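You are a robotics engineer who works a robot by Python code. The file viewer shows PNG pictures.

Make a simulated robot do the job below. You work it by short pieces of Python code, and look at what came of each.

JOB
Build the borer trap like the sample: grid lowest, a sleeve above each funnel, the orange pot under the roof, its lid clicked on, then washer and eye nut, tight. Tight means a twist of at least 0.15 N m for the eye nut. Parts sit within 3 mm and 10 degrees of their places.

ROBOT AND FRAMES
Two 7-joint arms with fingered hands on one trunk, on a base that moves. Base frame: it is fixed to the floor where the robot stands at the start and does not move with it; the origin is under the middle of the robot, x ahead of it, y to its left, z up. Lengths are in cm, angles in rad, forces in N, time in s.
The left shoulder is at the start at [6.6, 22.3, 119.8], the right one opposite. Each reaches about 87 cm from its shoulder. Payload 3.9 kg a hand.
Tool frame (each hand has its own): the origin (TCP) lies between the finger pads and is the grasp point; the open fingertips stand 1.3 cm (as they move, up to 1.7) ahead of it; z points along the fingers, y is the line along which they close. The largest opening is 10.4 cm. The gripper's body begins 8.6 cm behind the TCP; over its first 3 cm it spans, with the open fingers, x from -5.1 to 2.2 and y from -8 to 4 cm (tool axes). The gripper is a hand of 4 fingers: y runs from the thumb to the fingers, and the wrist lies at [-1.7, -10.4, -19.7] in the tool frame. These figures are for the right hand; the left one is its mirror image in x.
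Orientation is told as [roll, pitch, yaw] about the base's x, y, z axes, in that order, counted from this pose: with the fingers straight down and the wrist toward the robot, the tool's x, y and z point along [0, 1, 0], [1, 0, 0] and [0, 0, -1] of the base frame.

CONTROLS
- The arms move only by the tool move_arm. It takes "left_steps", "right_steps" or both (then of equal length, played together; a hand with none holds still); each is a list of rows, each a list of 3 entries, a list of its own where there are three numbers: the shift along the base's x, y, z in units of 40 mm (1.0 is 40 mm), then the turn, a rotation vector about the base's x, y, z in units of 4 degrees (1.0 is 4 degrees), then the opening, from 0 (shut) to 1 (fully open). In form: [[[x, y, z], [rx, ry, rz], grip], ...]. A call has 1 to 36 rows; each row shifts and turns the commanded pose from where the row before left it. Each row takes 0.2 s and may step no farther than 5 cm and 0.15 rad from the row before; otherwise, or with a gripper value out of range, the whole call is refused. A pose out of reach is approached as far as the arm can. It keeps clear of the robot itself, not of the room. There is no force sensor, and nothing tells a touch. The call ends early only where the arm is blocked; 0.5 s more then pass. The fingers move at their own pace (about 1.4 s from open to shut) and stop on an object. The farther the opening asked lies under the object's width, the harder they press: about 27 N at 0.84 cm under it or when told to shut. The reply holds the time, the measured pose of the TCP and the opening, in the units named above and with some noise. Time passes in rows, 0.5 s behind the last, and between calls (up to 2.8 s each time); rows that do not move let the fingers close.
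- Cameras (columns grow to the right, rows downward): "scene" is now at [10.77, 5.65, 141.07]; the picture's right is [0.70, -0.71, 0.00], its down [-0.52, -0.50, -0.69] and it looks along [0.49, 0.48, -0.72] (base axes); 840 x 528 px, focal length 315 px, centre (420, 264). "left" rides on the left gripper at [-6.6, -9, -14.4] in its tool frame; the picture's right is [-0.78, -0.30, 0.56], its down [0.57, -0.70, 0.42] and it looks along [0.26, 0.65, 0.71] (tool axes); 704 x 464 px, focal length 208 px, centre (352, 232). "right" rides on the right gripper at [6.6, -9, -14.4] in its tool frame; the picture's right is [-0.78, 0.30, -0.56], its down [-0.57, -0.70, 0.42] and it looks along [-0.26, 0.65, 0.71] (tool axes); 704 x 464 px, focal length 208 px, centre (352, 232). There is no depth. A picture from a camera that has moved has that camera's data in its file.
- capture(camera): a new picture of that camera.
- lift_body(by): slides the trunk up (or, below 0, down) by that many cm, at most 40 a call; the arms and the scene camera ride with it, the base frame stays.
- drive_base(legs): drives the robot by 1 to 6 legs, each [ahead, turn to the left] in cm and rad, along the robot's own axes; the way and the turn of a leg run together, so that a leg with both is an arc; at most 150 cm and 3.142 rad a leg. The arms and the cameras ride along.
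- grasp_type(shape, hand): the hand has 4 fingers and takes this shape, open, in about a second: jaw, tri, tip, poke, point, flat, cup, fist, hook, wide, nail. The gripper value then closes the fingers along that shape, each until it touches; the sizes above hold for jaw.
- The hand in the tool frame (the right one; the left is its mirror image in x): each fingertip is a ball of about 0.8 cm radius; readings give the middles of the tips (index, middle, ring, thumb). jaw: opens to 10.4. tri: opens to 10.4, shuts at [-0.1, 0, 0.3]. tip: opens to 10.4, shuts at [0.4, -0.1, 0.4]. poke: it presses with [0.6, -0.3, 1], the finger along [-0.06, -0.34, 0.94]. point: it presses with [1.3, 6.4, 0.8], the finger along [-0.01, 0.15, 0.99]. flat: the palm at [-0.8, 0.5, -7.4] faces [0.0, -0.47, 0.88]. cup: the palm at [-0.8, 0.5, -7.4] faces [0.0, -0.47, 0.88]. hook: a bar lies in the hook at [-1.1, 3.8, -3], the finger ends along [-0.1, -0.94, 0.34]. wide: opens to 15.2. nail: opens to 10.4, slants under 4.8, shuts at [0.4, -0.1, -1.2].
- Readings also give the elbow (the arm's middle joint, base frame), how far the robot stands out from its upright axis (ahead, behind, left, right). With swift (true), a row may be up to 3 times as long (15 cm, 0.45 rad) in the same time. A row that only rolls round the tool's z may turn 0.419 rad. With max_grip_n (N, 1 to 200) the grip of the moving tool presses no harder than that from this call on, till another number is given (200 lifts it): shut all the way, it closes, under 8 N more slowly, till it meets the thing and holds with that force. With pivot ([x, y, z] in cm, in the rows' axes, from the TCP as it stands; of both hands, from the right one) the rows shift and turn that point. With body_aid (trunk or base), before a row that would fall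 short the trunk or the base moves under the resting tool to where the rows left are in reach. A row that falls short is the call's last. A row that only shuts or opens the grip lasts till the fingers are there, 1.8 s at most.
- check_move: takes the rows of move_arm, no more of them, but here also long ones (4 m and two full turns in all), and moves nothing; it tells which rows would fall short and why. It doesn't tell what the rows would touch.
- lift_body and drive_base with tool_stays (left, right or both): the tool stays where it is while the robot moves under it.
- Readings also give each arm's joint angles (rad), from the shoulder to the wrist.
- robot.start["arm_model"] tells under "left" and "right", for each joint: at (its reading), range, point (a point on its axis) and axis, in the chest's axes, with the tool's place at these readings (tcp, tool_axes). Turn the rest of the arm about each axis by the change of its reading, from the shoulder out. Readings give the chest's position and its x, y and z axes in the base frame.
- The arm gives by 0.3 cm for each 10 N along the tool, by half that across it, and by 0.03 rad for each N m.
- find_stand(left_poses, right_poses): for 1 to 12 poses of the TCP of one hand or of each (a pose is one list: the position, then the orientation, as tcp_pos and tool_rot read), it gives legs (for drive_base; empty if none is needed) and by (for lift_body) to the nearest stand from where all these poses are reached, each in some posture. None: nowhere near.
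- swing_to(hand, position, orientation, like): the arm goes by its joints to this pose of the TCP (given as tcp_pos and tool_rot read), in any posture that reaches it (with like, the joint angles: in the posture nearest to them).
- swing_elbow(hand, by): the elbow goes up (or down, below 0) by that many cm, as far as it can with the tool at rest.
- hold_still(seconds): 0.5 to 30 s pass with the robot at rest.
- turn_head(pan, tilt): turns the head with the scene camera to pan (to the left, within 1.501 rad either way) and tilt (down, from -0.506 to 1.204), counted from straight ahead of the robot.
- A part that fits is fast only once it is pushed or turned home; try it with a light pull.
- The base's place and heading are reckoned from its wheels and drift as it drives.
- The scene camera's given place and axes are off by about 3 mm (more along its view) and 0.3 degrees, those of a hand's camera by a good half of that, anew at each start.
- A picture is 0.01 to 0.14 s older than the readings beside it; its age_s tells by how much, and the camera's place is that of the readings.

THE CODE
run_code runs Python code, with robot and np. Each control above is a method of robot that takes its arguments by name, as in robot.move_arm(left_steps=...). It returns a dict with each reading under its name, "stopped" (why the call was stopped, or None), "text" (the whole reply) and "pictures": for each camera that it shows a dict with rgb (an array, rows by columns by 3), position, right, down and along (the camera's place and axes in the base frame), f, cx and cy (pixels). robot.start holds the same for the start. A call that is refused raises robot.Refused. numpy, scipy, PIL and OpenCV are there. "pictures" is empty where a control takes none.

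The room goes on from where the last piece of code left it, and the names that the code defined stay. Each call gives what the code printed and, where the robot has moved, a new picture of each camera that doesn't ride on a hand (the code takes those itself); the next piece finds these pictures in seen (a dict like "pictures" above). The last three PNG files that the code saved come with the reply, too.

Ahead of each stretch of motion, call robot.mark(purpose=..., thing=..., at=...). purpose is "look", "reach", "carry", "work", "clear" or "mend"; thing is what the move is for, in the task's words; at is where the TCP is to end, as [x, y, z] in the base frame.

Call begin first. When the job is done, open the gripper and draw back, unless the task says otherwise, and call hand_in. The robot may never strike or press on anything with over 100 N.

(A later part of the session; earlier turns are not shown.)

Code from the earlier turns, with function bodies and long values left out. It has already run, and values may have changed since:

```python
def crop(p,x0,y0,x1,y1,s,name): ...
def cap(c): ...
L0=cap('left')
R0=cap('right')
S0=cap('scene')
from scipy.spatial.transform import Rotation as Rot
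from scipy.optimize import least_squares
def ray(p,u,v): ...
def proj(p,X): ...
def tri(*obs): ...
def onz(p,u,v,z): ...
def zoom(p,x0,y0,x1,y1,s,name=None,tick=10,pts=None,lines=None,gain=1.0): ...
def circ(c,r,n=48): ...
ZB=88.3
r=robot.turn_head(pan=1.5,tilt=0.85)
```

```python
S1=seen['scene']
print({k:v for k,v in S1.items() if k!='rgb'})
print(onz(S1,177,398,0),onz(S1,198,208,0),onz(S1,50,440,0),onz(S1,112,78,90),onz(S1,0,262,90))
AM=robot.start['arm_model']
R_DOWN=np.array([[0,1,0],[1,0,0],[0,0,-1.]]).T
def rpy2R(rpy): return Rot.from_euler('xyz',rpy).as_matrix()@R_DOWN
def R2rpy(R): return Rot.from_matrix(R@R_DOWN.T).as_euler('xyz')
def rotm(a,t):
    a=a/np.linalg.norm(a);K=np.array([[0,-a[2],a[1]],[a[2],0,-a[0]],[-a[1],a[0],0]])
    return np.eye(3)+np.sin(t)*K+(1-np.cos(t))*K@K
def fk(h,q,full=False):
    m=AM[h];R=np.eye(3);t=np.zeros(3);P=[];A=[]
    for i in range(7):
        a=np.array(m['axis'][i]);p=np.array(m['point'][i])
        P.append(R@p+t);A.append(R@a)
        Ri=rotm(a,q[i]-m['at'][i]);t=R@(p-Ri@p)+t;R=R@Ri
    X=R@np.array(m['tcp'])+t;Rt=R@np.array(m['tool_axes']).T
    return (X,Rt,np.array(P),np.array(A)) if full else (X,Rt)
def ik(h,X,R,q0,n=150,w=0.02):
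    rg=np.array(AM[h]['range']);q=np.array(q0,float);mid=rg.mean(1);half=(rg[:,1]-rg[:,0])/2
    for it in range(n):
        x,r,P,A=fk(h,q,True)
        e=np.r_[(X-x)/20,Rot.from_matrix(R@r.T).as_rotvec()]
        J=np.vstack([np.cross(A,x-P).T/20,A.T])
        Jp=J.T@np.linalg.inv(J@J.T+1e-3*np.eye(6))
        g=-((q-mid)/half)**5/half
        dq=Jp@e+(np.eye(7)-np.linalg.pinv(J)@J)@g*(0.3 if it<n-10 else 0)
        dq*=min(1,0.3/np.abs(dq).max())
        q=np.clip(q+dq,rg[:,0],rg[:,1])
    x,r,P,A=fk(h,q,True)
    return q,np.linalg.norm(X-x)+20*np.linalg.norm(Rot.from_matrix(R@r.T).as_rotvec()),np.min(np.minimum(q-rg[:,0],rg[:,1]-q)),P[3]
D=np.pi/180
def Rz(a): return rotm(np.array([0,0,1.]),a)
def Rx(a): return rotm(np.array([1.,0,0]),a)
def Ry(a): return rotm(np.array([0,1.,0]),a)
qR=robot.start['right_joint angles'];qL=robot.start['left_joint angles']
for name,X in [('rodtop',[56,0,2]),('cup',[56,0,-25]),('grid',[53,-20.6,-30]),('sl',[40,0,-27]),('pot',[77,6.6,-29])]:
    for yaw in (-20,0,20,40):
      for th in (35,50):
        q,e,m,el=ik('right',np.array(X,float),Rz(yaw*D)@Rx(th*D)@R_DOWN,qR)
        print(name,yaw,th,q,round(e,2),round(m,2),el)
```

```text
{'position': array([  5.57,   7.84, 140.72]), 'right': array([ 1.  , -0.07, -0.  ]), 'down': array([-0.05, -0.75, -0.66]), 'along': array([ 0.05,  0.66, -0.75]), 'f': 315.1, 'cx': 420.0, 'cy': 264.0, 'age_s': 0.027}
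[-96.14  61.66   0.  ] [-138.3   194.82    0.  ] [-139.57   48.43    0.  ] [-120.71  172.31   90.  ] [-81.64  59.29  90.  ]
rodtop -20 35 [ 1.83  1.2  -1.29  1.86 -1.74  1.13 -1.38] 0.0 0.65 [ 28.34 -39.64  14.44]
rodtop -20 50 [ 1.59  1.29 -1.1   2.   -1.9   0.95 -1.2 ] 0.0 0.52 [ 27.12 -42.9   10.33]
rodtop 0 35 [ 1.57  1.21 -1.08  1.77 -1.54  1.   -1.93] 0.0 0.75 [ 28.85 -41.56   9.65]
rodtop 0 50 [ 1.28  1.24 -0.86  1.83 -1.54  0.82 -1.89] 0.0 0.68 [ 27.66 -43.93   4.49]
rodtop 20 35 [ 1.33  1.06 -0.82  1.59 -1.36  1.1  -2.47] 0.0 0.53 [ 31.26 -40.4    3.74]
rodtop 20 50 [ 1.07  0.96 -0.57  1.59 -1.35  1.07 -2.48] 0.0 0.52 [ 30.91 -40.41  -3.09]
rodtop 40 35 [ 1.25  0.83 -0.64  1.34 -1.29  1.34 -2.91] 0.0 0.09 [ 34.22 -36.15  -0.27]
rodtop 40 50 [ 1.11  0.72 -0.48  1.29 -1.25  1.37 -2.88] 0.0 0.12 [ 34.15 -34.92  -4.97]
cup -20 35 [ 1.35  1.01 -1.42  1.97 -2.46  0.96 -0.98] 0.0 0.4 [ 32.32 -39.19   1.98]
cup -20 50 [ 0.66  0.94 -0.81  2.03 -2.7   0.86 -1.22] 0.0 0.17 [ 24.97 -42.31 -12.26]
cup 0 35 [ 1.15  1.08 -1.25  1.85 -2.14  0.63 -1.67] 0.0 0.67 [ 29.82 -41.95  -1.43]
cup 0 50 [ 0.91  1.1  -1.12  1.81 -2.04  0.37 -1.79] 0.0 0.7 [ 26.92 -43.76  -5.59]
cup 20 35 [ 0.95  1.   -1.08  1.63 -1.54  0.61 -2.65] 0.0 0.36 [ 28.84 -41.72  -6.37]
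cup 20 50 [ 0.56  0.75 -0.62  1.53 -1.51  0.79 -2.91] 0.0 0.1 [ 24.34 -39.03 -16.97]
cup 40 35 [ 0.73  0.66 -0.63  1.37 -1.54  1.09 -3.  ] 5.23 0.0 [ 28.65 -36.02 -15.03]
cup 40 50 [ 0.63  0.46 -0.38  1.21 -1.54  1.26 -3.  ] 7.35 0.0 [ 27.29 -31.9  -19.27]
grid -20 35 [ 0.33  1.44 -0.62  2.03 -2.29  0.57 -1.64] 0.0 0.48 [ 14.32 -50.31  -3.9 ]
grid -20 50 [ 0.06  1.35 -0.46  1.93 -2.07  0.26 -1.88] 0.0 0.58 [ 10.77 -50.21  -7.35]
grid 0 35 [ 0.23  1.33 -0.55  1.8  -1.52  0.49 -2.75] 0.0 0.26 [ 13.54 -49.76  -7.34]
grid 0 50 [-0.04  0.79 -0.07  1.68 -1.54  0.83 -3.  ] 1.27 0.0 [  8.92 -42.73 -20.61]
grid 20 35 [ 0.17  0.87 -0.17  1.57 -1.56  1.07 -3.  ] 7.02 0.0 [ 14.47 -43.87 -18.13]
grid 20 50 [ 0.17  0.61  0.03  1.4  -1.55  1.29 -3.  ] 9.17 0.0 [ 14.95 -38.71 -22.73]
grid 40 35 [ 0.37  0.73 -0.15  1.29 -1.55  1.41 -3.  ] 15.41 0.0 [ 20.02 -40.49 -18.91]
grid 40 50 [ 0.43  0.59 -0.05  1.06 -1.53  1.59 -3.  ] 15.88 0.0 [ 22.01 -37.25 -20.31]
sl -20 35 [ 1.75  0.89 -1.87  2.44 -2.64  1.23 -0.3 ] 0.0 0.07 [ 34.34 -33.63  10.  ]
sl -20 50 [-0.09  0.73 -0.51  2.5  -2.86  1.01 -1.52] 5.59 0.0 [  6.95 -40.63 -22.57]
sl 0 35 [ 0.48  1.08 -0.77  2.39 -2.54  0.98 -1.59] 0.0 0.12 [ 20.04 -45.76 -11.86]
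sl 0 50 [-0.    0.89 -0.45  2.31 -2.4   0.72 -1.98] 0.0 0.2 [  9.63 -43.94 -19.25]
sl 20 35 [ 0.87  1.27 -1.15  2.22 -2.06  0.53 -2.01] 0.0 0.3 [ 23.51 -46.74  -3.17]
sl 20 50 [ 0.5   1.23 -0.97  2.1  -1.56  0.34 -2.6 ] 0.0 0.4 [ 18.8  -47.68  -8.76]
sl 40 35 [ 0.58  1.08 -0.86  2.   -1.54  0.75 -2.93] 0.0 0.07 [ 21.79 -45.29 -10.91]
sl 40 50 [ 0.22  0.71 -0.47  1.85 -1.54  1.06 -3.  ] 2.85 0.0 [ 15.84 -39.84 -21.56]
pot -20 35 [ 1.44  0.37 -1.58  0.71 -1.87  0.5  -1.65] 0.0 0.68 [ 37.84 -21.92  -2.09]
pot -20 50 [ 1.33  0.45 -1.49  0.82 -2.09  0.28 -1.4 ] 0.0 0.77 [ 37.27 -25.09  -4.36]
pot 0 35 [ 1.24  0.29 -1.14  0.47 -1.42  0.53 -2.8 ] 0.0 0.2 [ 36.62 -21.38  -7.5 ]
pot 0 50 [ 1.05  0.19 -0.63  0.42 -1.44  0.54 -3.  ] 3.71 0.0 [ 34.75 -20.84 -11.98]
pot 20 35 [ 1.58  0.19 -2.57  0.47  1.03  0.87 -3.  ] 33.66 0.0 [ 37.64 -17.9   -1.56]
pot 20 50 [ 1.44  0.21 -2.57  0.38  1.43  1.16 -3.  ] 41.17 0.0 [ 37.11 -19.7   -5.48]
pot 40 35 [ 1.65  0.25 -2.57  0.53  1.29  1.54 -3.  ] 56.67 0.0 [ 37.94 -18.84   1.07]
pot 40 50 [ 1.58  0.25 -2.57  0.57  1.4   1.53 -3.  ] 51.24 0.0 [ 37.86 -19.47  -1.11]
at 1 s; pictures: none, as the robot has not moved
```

```python
robot.mark(purpose="reach",thing="the borer trap's board",at=[36.3,50.0,130.2])
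r=robot.drive_base(legs=[[0,1.648],[29.6,0],[0,-1.343]])
print(r['text'])
r=robot.turn_head(pan=0.0,tilt=0.72)
print(r['robot x, y, heading'],r['chest position'],r['chest axes'])
```

```text
clock: 11.0
left_tcp_pos: [18.96, 86.78, 126.55]
left_tool_rot: [0.0, 0.001, 0.266]
left_gripper_width: 10.36
left_shape: jaw
left_fingertips: [[-1.16, 5.92, 0.34], [1.13, 5.95, 0.41], [3.53, 5.94, -0.02], [0.06, -6.07, 0.12]]
left_joint angles: [-0.206, 1.363, 1.197, 2.049, 1.648, -1.929, 0.276]
left_elbow: [-10.1, 80.44, 116.63]
right_tcp_pos: [37.85, 48.41, 130.01]
right_tool_rot: [0.0, 0.0, 0.266]
right_gripper_width: 10.38
right_shape: jaw
right_fingertips: [[1.19, 5.86, 0.36], [-1.04, 6.03, 0.44], [-3.47, 6.07, -0.01], [0.04, -6.01, 0.1]]
right_joint angles: [1.967, 0.668, -0.895, 1.559, -1.744, 1.916, -1.883]
right_elbow: [37.93, 13.69, 136.97]
trunk travel left (down, up): [-65.0, 29.0]
robot x, y, heading: [-1.3, 29.63, 0.266]
stands out: [50.8, 24.2, 57.1, 32.7]
chest position: [-1.79, 29.77, 119.78]
chest axes: [[0.9651, 0.262, 0.0001], [-0.262, 0.9651, -0.0006], [-0.0002, 0.0005, 1.0]]
head pan, tilt: [1.501, 0.848]
[-1.3, 29.63, 0.266] [-1.76, 29.73, 119.78] [[0.9649, 0.2626, -0.0001], [-0.2626, 0.9649, -0.0002], [0.0001, 0.0002, 1.0]]
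at 13 s; pictures: scene
```

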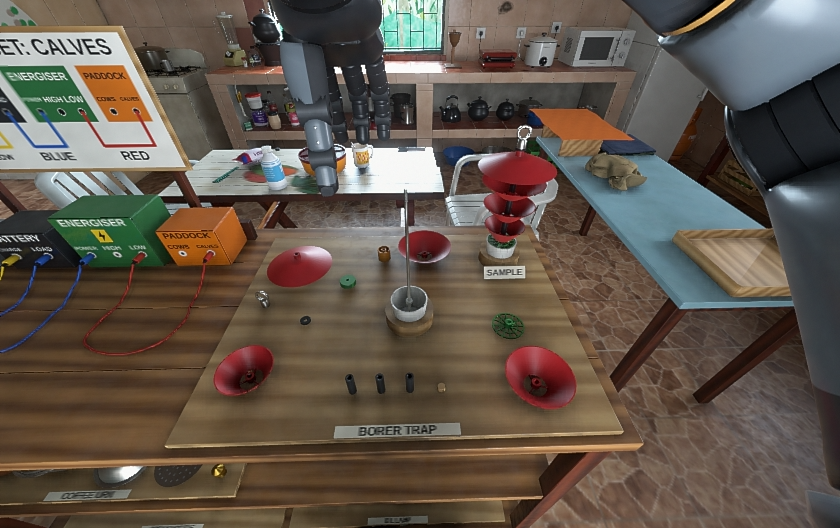

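```python
def capn(c,n=4):
    ps=[];rs=[]
    for i in range(n):
        r=robot.capture(camera=c);ps.append(r['pictures'][c]);rs.append(r)
    p=dict(ps[0]);p['rgbf']=np.mean([q['rgb'].astype(np.float32) for q in ps],0);p['rgb']=p['rgbf'].round().astype(np.uint8)
    for k in ('position','right','down','along'): p[k]=np.mean([q[k] for q in ps],0)
    p['cam']=c;p['sd']=np.std([q['position'] for q in ps],0)
    for h in ('left','right'):
        if h+'_tcp_pos' in rs[0]:
            p[h+'_X']=np.mean([r[h+'_tcp_pos'] for r in rs],0);p[h+'_R']=Rot.from_matrix([rpy2R(r[h+'_tool_rot']) for r in rs]).mean().as_matrix()
    p['r']=rs[-1]
    return p
S2=capn('scene');L2=capn('left');R2=capn('right')
print(S2['r'].keys())
for q in (S2,L2,R2): print(q['position'],q['sd'],q['r'].get('clock'))
zoom(S2,200,110,600,450,4,'a.png',tick=20)
zoom(L2,0,0,704,464,2,'b.png',tick=20)
zoom(R2,0,0,704,464,2,'c.png',tick=20)
```

```text
dict_keys(['stopped', 'text', 'taken', 'pictures'])
[ 11.3   33.26 141.77] [0. 0. 0.] None
[ 11.79  78.   140.79] [0. 0. 0.] None
[ 27.57  52.61 144.51] [0. 0. 0.] None
at 13 s; pictures: a.png, b.png, c.png
```

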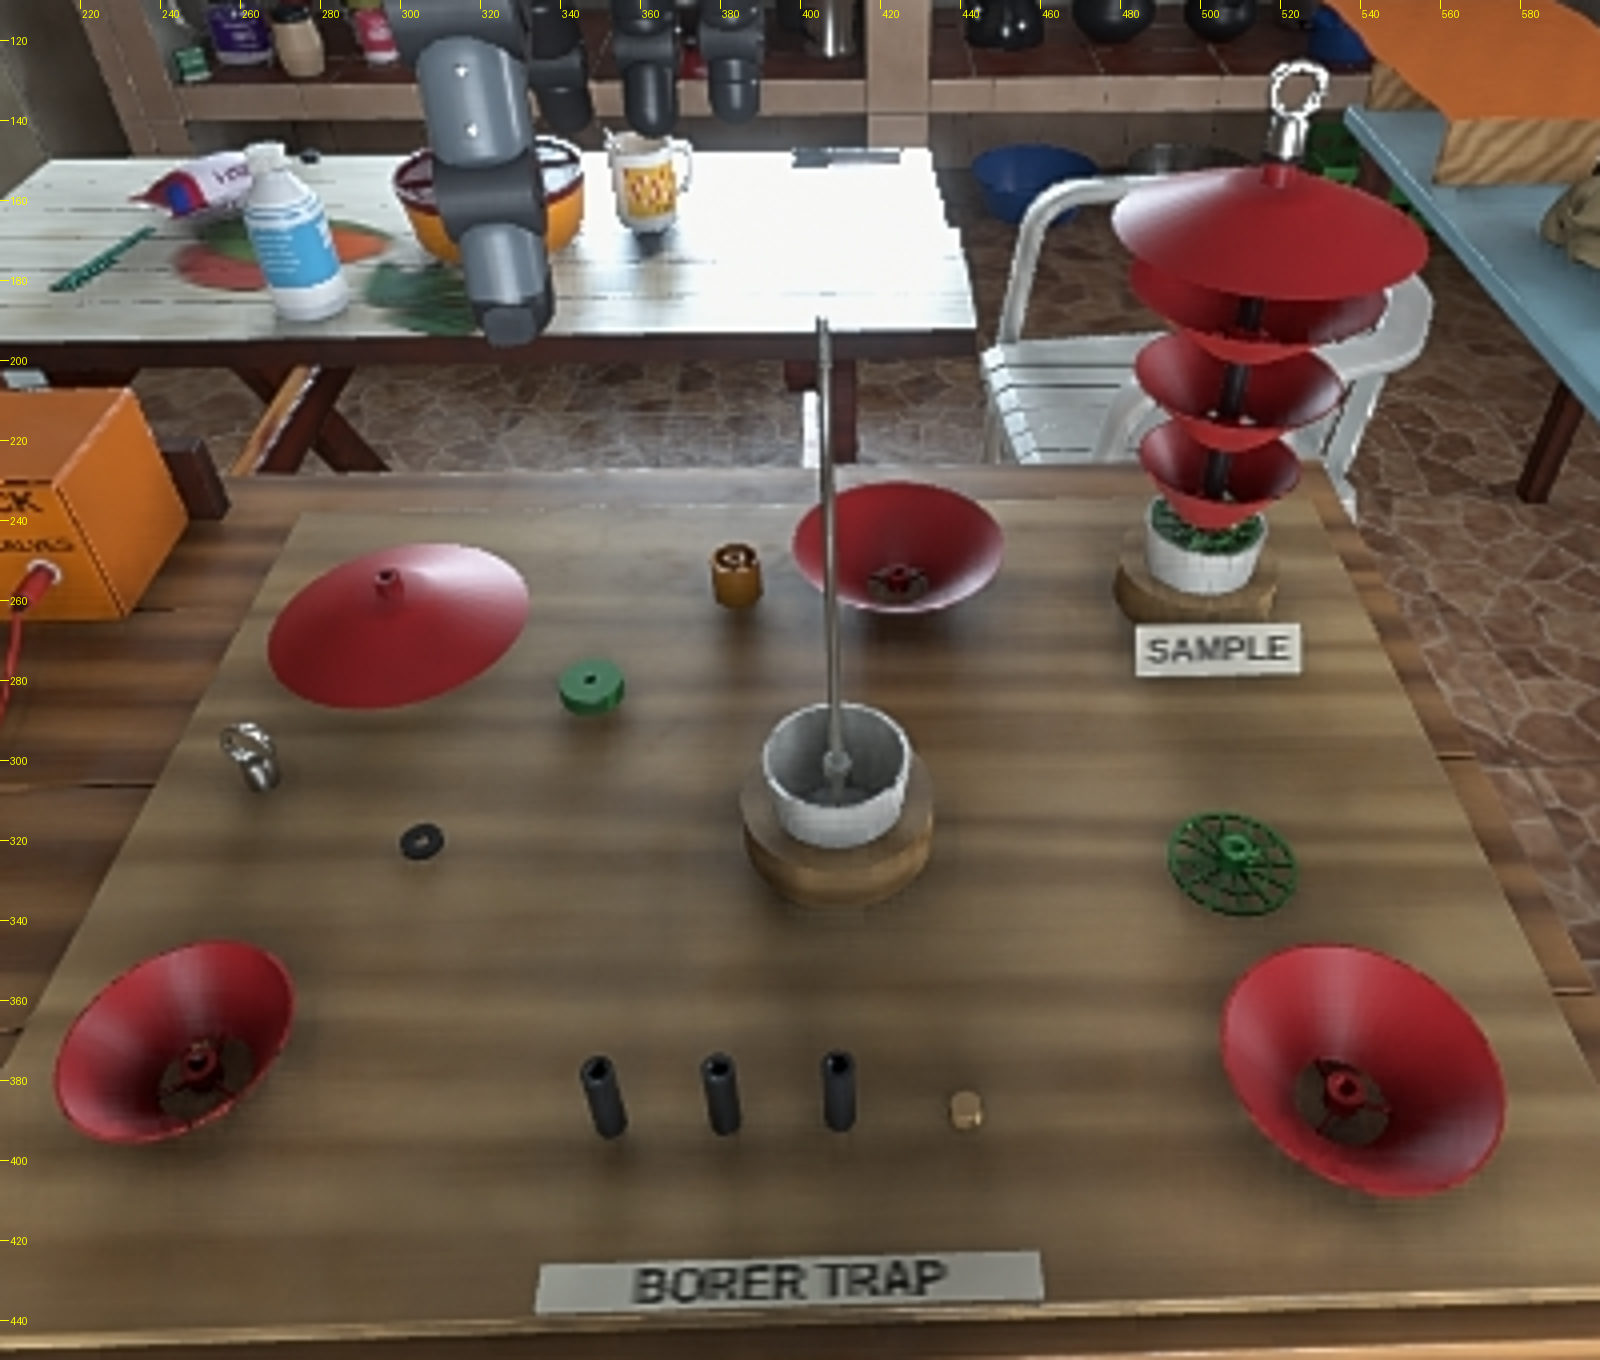

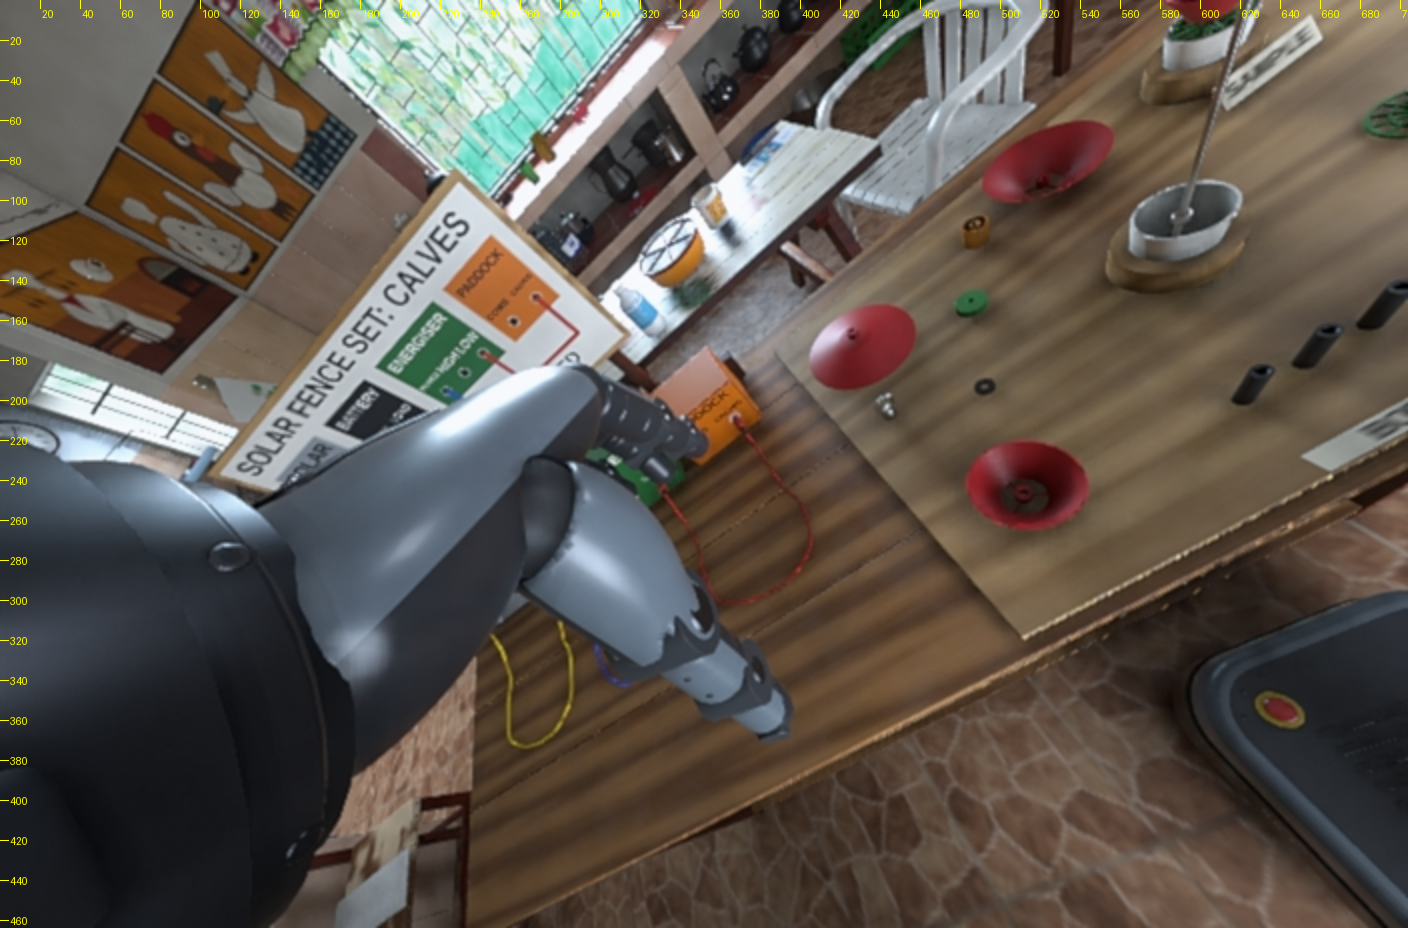

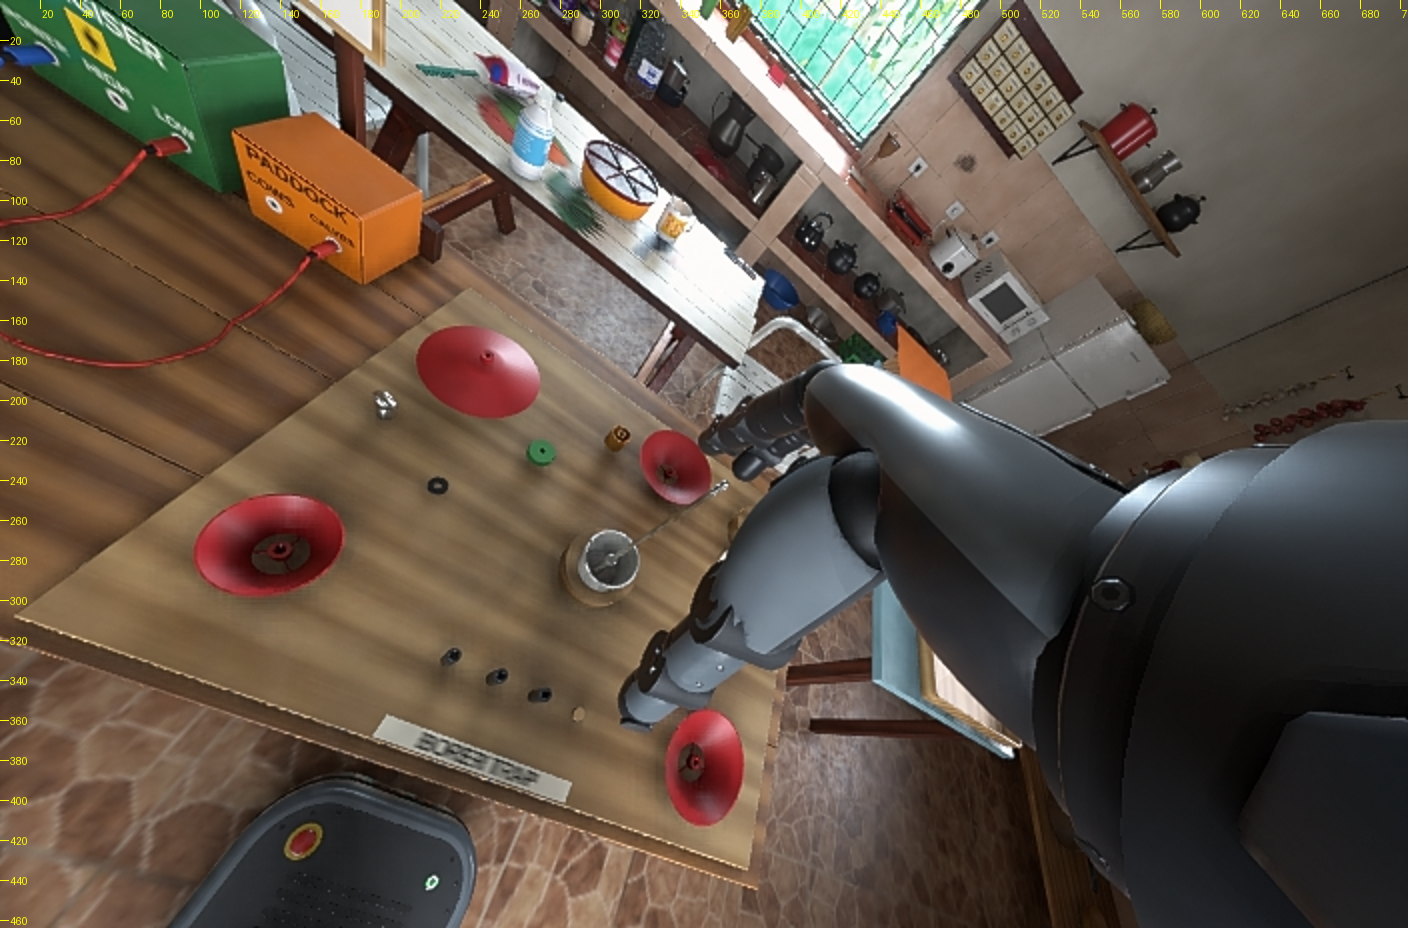

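```python
from scipy.ndimage import map_coordinates, gaussian_filter
for q,c in ((S0,'scene'),(S1,'scene'),(L0,'left'),(R0,'right')): q['cam']=c;q['old']=True
CAL={'scene':np.zeros(6),'left':np.zeros(6),'right':np.zeros(6),'drift':np.zeros(6)}
def cal(p,C=None):
    C=C or CAL
    if 'raw' in p: p=p['raw']
    M=np.stack([p['right'],p['down'],p['along']],1);U,_,Vt=np.linalg.svd(M);M=U@Vt
    e=C[p['cam']];pos=p['position']+M@e[:3];M=M@Rot.from_rotvec(e[3:]*D).as_matrix()
    if p.get('old'):
        d=C['drift'];Rd=Rot.from_rotvec(d[3:]*D).as_matrix();pos=Rd@pos+d[:3];M=Rd@M
    q=dict(p);q.update(position=pos,right=M[:,0],down=M[:,1],along=M[:,2],raw=p);return q
def sample(p,uv,sm=0.0):
    a=p.get('rgbf');a=p['rgb'].astype(np.float32) if a is None else a
    return np.stack([map_coordinates(a[...,k],[uv[...,1]-0.5,uv[...,0]-0.5],order=1,mode='nearest') for k in range(3)],-1)
def edges(p,P,T,w=2.5,thr=8,chan=None):
    # P: 3D points, T: 3D tangents -> measured edge points, normals, ok
    uv=proj(p,P);t=proj(p,P+T*0.01)-uv;t/=np.linalg.norm(t,axis=1)[:,None];n=np.stack([t[:,1],-t[:,0]],1)
    s=np.arange(-w-1,w+1.01,0.125)
    pr=np.mean([sample(p,uv[:,None]+n[:,None]*s[None,:,None]+t[:,None]*o) for o in (-0.7,0,0.7)],0)
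    if chan is not None: pr=pr@np.array(chan,float).reshape(3,-1)
    from scipy.ndimage import gaussian_filter1d
    g=np.linalg.norm(gaussian_filter1d(pr,5,axis=1,order=1,mode='nearest'),axis=2)*8
    g[:,:8]=0;g[:,-8:]=0
    i=g.argmax(1);ok=(g.max(1)>thr)&(i>8)&(i<len(s)-9)
    H,W=p['rgb'].shape[:2];ok&=(uv[:,0]>4)&(uv[:,0]<W-4)&(uv[:,1]>4)&(uv[:,1]<H-4)
    return uv+n*s[i][:,None],n,ok
def circPT(c,r,t): 
    return np.array(c)+r*np.stack([np.cos(t),np.sin(t),0*t],1),np.stack([-np.sin(t),np.cos(t),0*t],1)
# point features for a start
PF={
'smallhub':[(S2,249.7,374),(L2,511.8,246),(R2,140.3,274.5),(L0,379.5,387)],
'nearhub':[(S2,536.5,381.3),(R2,348.3,381),(S0,483.3,323),(L0,556.3,215.2),(R0,194.2,296)],
'farhub':[(S2,424.7,252.3),(R0,175.7,141.3),(S0,464.3,199.8)],
'roofhub':[(S2,296.7,254),(L2,426,166.3),(R2,244,177.7),(S0,363.5,170)],
'lid':[(S2,347.5,279.8),(L2,484.7,150),(R2,271.2,225.3),(S0,390,200.2),(L0,360.2,270.7),(R0,35.6,121.1)],
'washer':[(S2,305.4,320.2),(L2,492.5,193.2),(R2,219,242.6),(S0,345,217.4)],
'grid':[(S2,509,321.7),(S0,496.7,274),(L0,485.7,196.2),(R0,211,237.8)],
'pot':[(S2,383.8,249.5),(L2,488.5,111.3),(R2,311.2,216.8),(S0,430.5,186.2),(R0,119,113.3),(L0,358.5,231.7)],
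'collar':[(S2,409.3,300.5),(L2,591.3,108),(R2,306,279.8),(S0,418.8,226.5),(L0,414.7,247.7),(R0,93,180.5)],
'rodtop':[(S2,405.5,189.8),(R2,362.5,242),(S0,418.3,116),(L0,362,189),(R0,9.5,29.5)],
'sl1':[(S2,349.5,377),(L2,631.5,185.3),(R2,227.2,326.6),(S0,343.2,257),(L0,442.7,333.3)],
'sl2':[(S2,379.5,376.5),(L2,665.5,165),(R2,251,337.3),(S0,362.5,264.5),(L0,460.3,315)],
'sl3':[(S2,409.5,375.8),(R2,272.7,346.8),(S0,382.5,272.5),(L0,478,295.5),(R0,15,262)],
'cFL':[(S2,166.5,445),(L2,511,318.5),(R2,8,308),(S0,231.7,255)],
'cFR':[(R2,374.5,434),(S0,533,391.5),(L0,660,187),(R0,242,345),(S2,621.5,432.5)],
}
keys=list(PF)
def unpackC(x): return {'scene':x[0:6],'left':x[6:12],'right':x[12:18],'drift':x[18:24]}
sig=np.r_[0.25,0.25,0.4,[0.25]*3,([0.15]*3+[0.15]*3)*2,2,2,0.15,0.05,0.05,3]
def res(x):
    C=unpackC(x);out=[x[:24]/sig];cache={}
    for i,k in enumerate(keys):
        X=x[24+3*i:27+3*i]
        for p,u,v in PF[k]:
            if id(p) not in cache: cache[id(p)]=cal(p,C)
            out.append((proj(cache[id(p)],X)-[u,v])/0.35)
    return np.concatenate(out)
x0=np.r_[np.zeros(24),np.concatenate([tri(*PF[k])[0] for k in keys])]
s=least_squares(res,x0,loss='soft_l1')
CAL=unpackC(s.x);print(CAL)
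PT={}
for i,k in enumerate(keys):
    X=s.x[24+3*i:27+3*i];PT[k]=X;print(k,X,np.array([proj(cal(p),X)-[u,v] for p,u,v in PF[k]]).ravel().round(1))
```

```text
{'scene': array([ 0.12, -0.63, -0.36, -0.05, -0.37, -0.53]), 'left': array([-0.04, -0.1 ,  0.25, -0.05, -0.05, -0.39]), 'right': array([0.05, 0.17, 0.01, 0.07, 0.15, 0.15]), 'drift': array([ 0.49,  0.75, -0.03,  0.  , -0.02, -0.5 ])}
smallhub [31.15 70.05 90.71] [ 0.1  0.9 -0.1 -1.2 -0.1  0.2 -0.5 -0.1]
nearhub [43.79 21.15 90.83] [-0.4  0.2  0.   0.1 -0.  -0.3  0.6  0.2  0.6 -1.1]
farhub [73.16 49.31 90.48] [ 0.1  0.2 -0.2 -0.4  0.6  0.1]
roofhub [61.25 79.09 92.57] [-0.1  0.1  0.  -0.8 -0.5 -0.1  0.3  0.1]
lid [58.55 64.34 90.23] [ 0.1 -0.2  0.4  0.5 -0.2 -0.1  0.1  0.1 -0.1 -0.2 -0.  -0. ]
washer [45.52 67.91 89.46] [ 0.2 -0.  -0.2 -0.1 -0.2  0.2  0.  -0.1]
grid [55.83 26.63 90.86] [-0.  -0.1 -0.5  0.   0.5  0.2  0.5 -0.6]
pot [69.49 59.05 92.24] [ 0.4 -0.3 -0.1  0.3 -0.4  0.5  0.2 -0.1 -0.1 -0.3  0.3  0. ]
collar [52.4  46.94 94.72] [ 0.   0.  -0.1 -0.2 -0.4 -0.1 -0.1 -1.1  0.6  0.3  0.2  0.1]
rodtop [ 52.3   46.95 119.52] [ 0.4  0.1  0.6 -0.3 -0.2  0.5 -0.1  0.1 -0.1 -0. ]
sl1 [34.15 51.65 93.91] [-0.  -0.  -0.4 -0.9 -0.   0.9  0.2  0.   0.1  0.6]
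sl2 [35.62 46.91 93.92] [-0.  -0.1 -0.2 -0.8 -0.3  0.4  0.   0.2  0.1  0. ]
sl3 [37.04 42.2  94.12] [-0.4 -0.4 -0.   0.5 -0.2 -0.3  0.1  0.5  0.4  0.1]
cFL [18.17 75.83 89.01] [-0.3  0.5 -0.2 -0.7  0.3  0.2 -0.3 -0.1]
cFR [39.67  7.6  89.31] [-1.   0.6  0.   0.   0.1  1.1  0.1 -0.8  0.2 -0.8]
at 13 s; pictures: none, as the robot has not moved
```

```python
def fitcirc(views,x0,w=(3,2,1.5),fix=None,arc=None,verbose=True,chan=None,n=90,thr=8):
    x=np.array(x0,float);free=[i for i in range(4) if not(fix and i in fix)]
    t=np.linspace(0,2*np.pi,n,endpoint=False)
    for ww in w:
        obs=[]
        for p in views:
            tt=t
            if arc is not None:
                a0=np.arctan2(*(p['position']-x[:3])[1::-1]);tt=a0+np.linspace(arc[0]*D,arc[1]*D,n)
            P,T=circPT(x[:3],x[3],tt);m,nn,ok=edges(p,P,T,ww,chan=chan,thr=thr);obs.append((p,tt[ok],m[ok],nn[ok]))
        def rs(y):
            z=x.copy();z[free]=y
            return np.concatenate([((proj(p,circPT(z[:3],z[3],tt)[0])-m)*nn).sum(1) for p,tt,m,nn in obs])
        s=least_squares(rs,x[free],loss='cauchy',f_scale=0.3);x[free]=s.x
    if verbose: print(x,'n',len(s.fun),'mad',np.median(np.abs(s.fun)).round(2))
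    return x
cS2,cL2,cR2,cS0,cL0,cR0,cS1=[cal(q) for q in (S2,L2,R2,S0,L0,R0,S1)]
red=[1,-0.8,-0.2]
F={}
F['small']=fitcirc([cS2,cL2,cR2,cS0],[31.15,70.05,93.2,4.8],w=(5,3,2,1.5),chan=red)
F['near']=fitcirc([cS2,cR2,cS0,cL0,cR0],[43.8,21.15,93.2,5.8],w=(5,3,2,1.5),chan=red)
F['far']=fitcirc([cS2,cL2,cR2,cS0,cL0,cR0],[73.16,49.3,93.2,6.6],w=(5,3,2,1.5),chan=red)
F['roof']=fitcirc([cS2,cL2,cR2,cS0],[61.25,79.1,89.3,7.5],w=(5,3,2,1.5),chan=red)
F['grid']=fitcirc([cS2,cS0,cL0,cR0],[55.8,26.6,89.4,3.5],w=(2,1.5))
F['cup']=fitcirc([cS2,cS0,cL0,cR0,cR2,cL2],[52.4,46.9,95.5,3.6],w=(2,1.5))
ls=[circ(v[:3],v[3]) for v in F.values()]
zoom(cS2,200,110,600,450,4,'a.png',tick=20,lines=ls)
zoom(cR2,80,150,400,420,5,'b.png',tick=20,lines=ls)
```

```text
[31.06 70.12 92.79  4.8 ] n 355 mad 0.25
[43.73 21.09 93.13  5.77] n 450 mad 0.25
[73.12 49.32 92.75  6.75] n 437 mad 0.25
[61.25 79.02 88.96  7.96] n 292 mad 0.12
[55.82 26.63 89.45  3.35] n 356 mad 0.23
[52.43 46.95 95.51  3.58] n 505 mad 0.38
at 13 s; pictures: a.png, b.png
```

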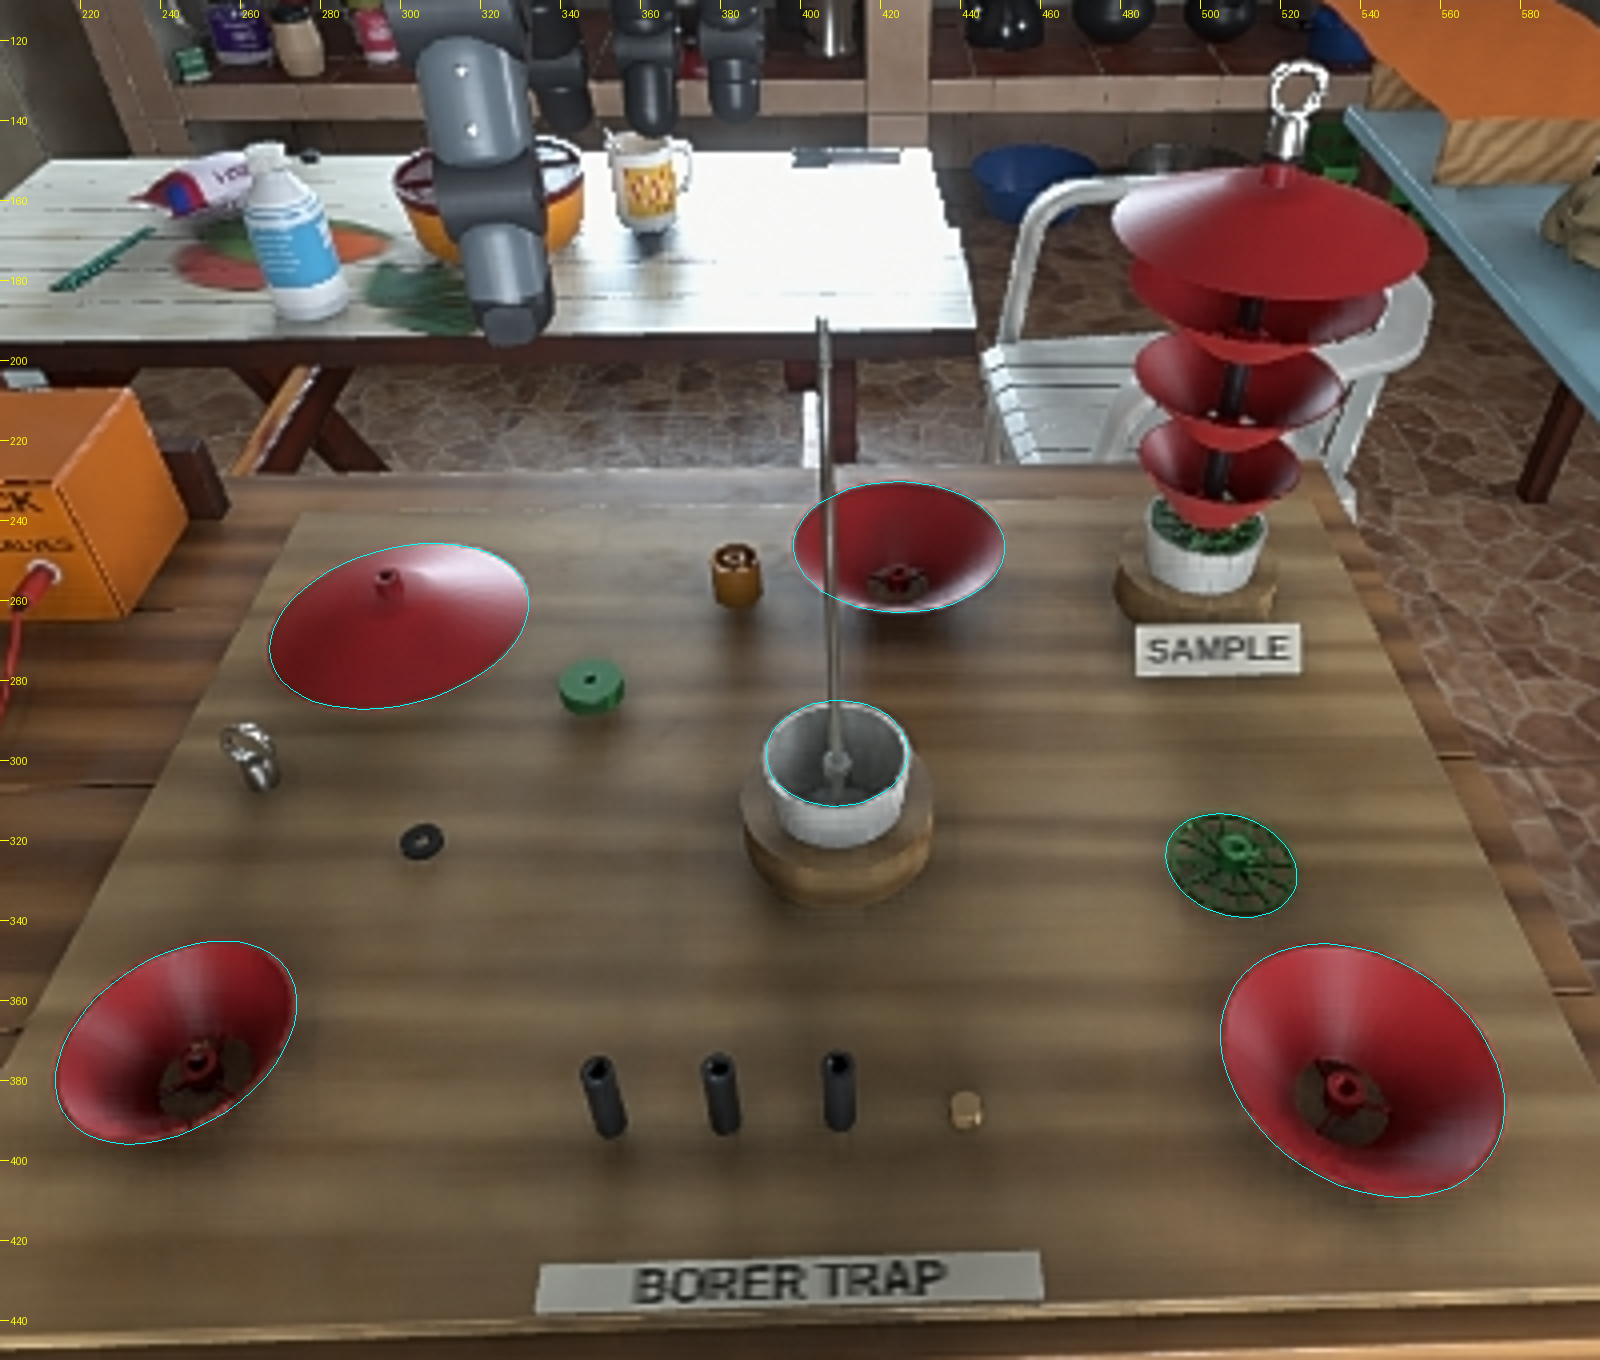

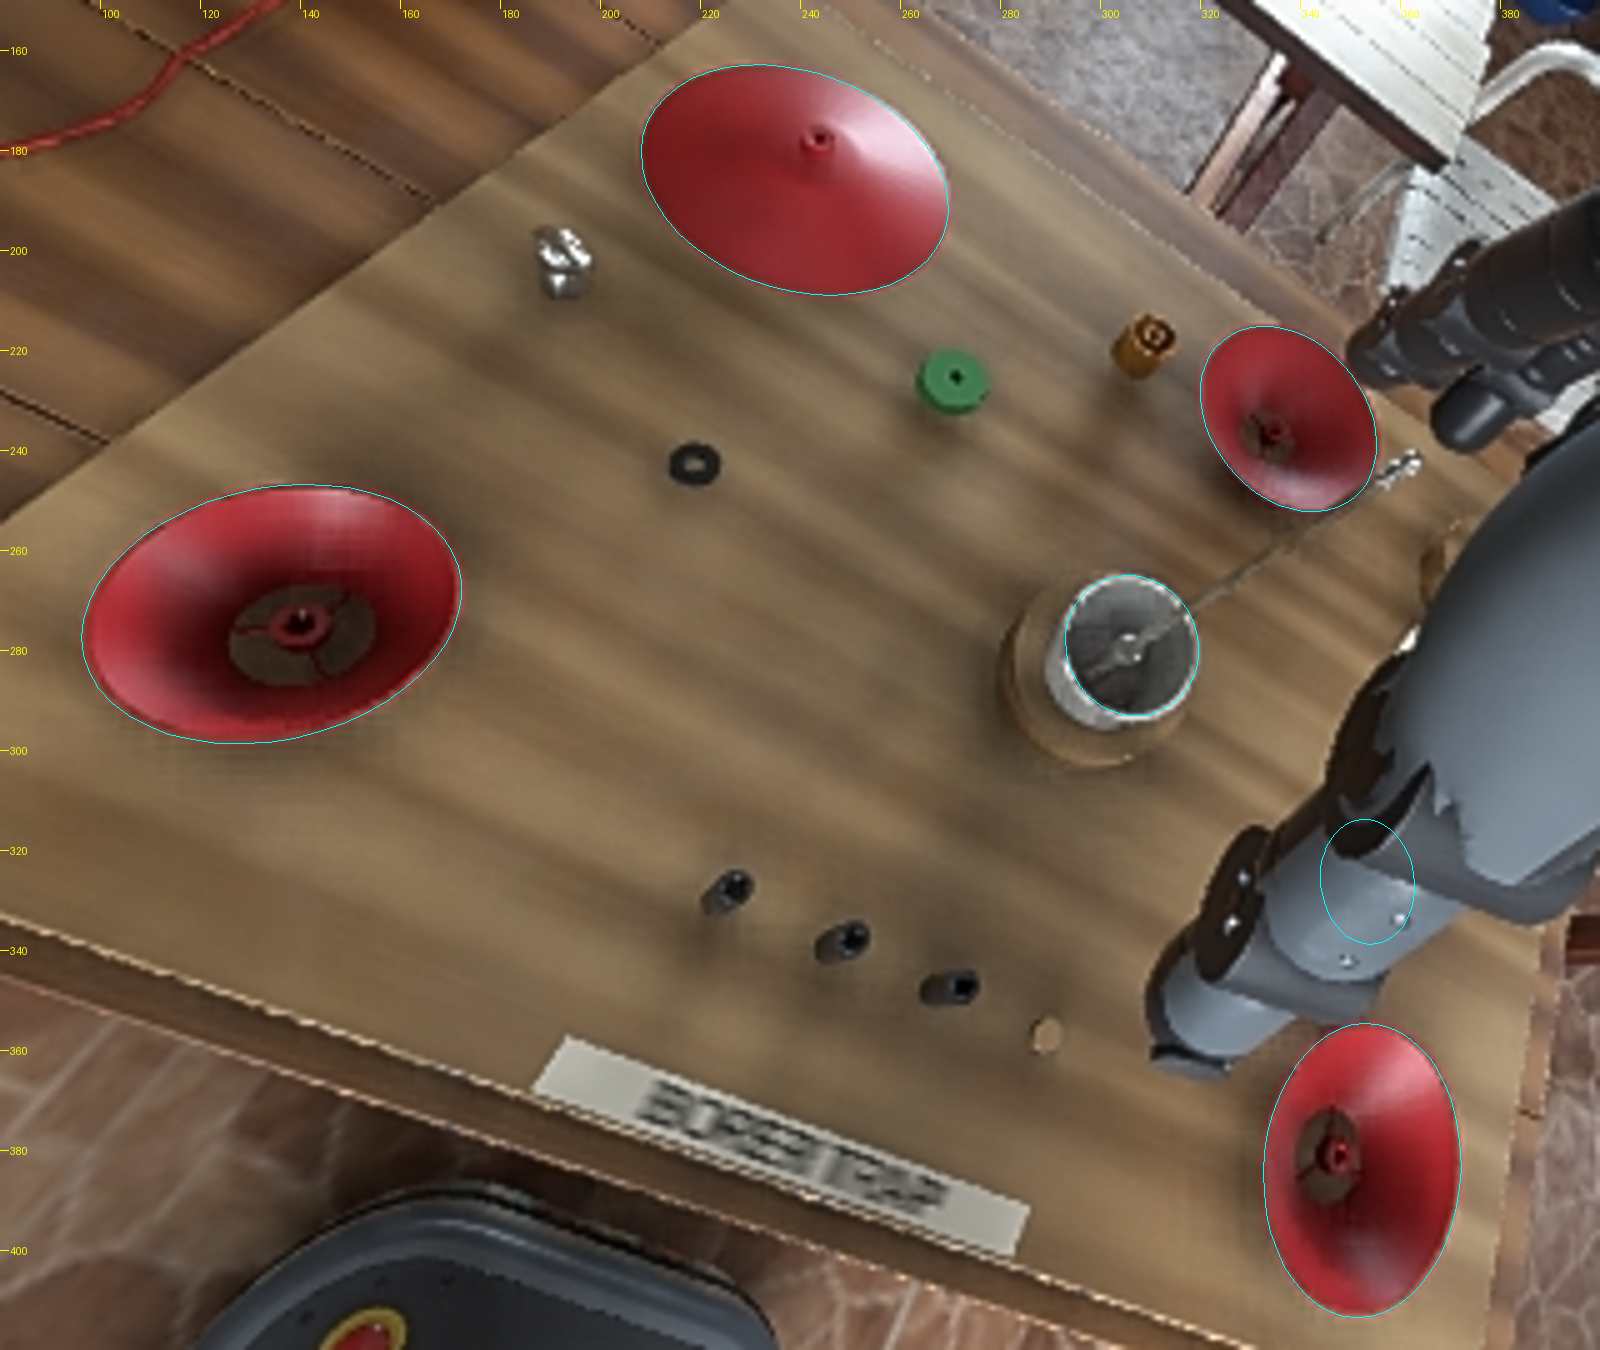

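```python
X,e=tri((cS2,519.2,153),(cS0,565.2,115.8),(cR0,277.5,100.5),(cL0,387.7,87));print(X,e)
sx,sy=X[:2]
Sm={}
for k,z,r in (('f1',100.2,4.8),('f2',106.7,5.8),('f3',113.2,6.75),('roof',115,7.95)):
    best=None
    Sm[k]=fitcirc([cS2,cS0,cR0,cL0],[sx,sy,z,r],w=(3,2,1.5),arc=(-100,100))
ls=[circ(v[:3],v[3]) for v in Sm.values()]
zoom(cS2,460,115,580,285,8,'a.png',lines=ls)
zoom(cS0,490,75,620,255,7,'b.png',lines=ls)
zoom(cS2,230,235,400,335,9,'c.png')
```

```text
[ 77.37  30.85 117.04] [array([0.4, 1.4]), array([0.2, 0.7]), array([-0.5, -2.3]), array([ 0. , -0.4])]
[ 77.46  30.86 100.05   4.72] n 337 mad 0.26
[ 77.67  30.84 105.56   5.73] n 336 mad 0.36
[ 77.47  30.86 114.29   7.99] n 313 mad 0.18
[ 77.48  30.85 114.29   8.  ] n 334 mad 0.16
at 13 s; pictures: a.png, b.png, c.png
```

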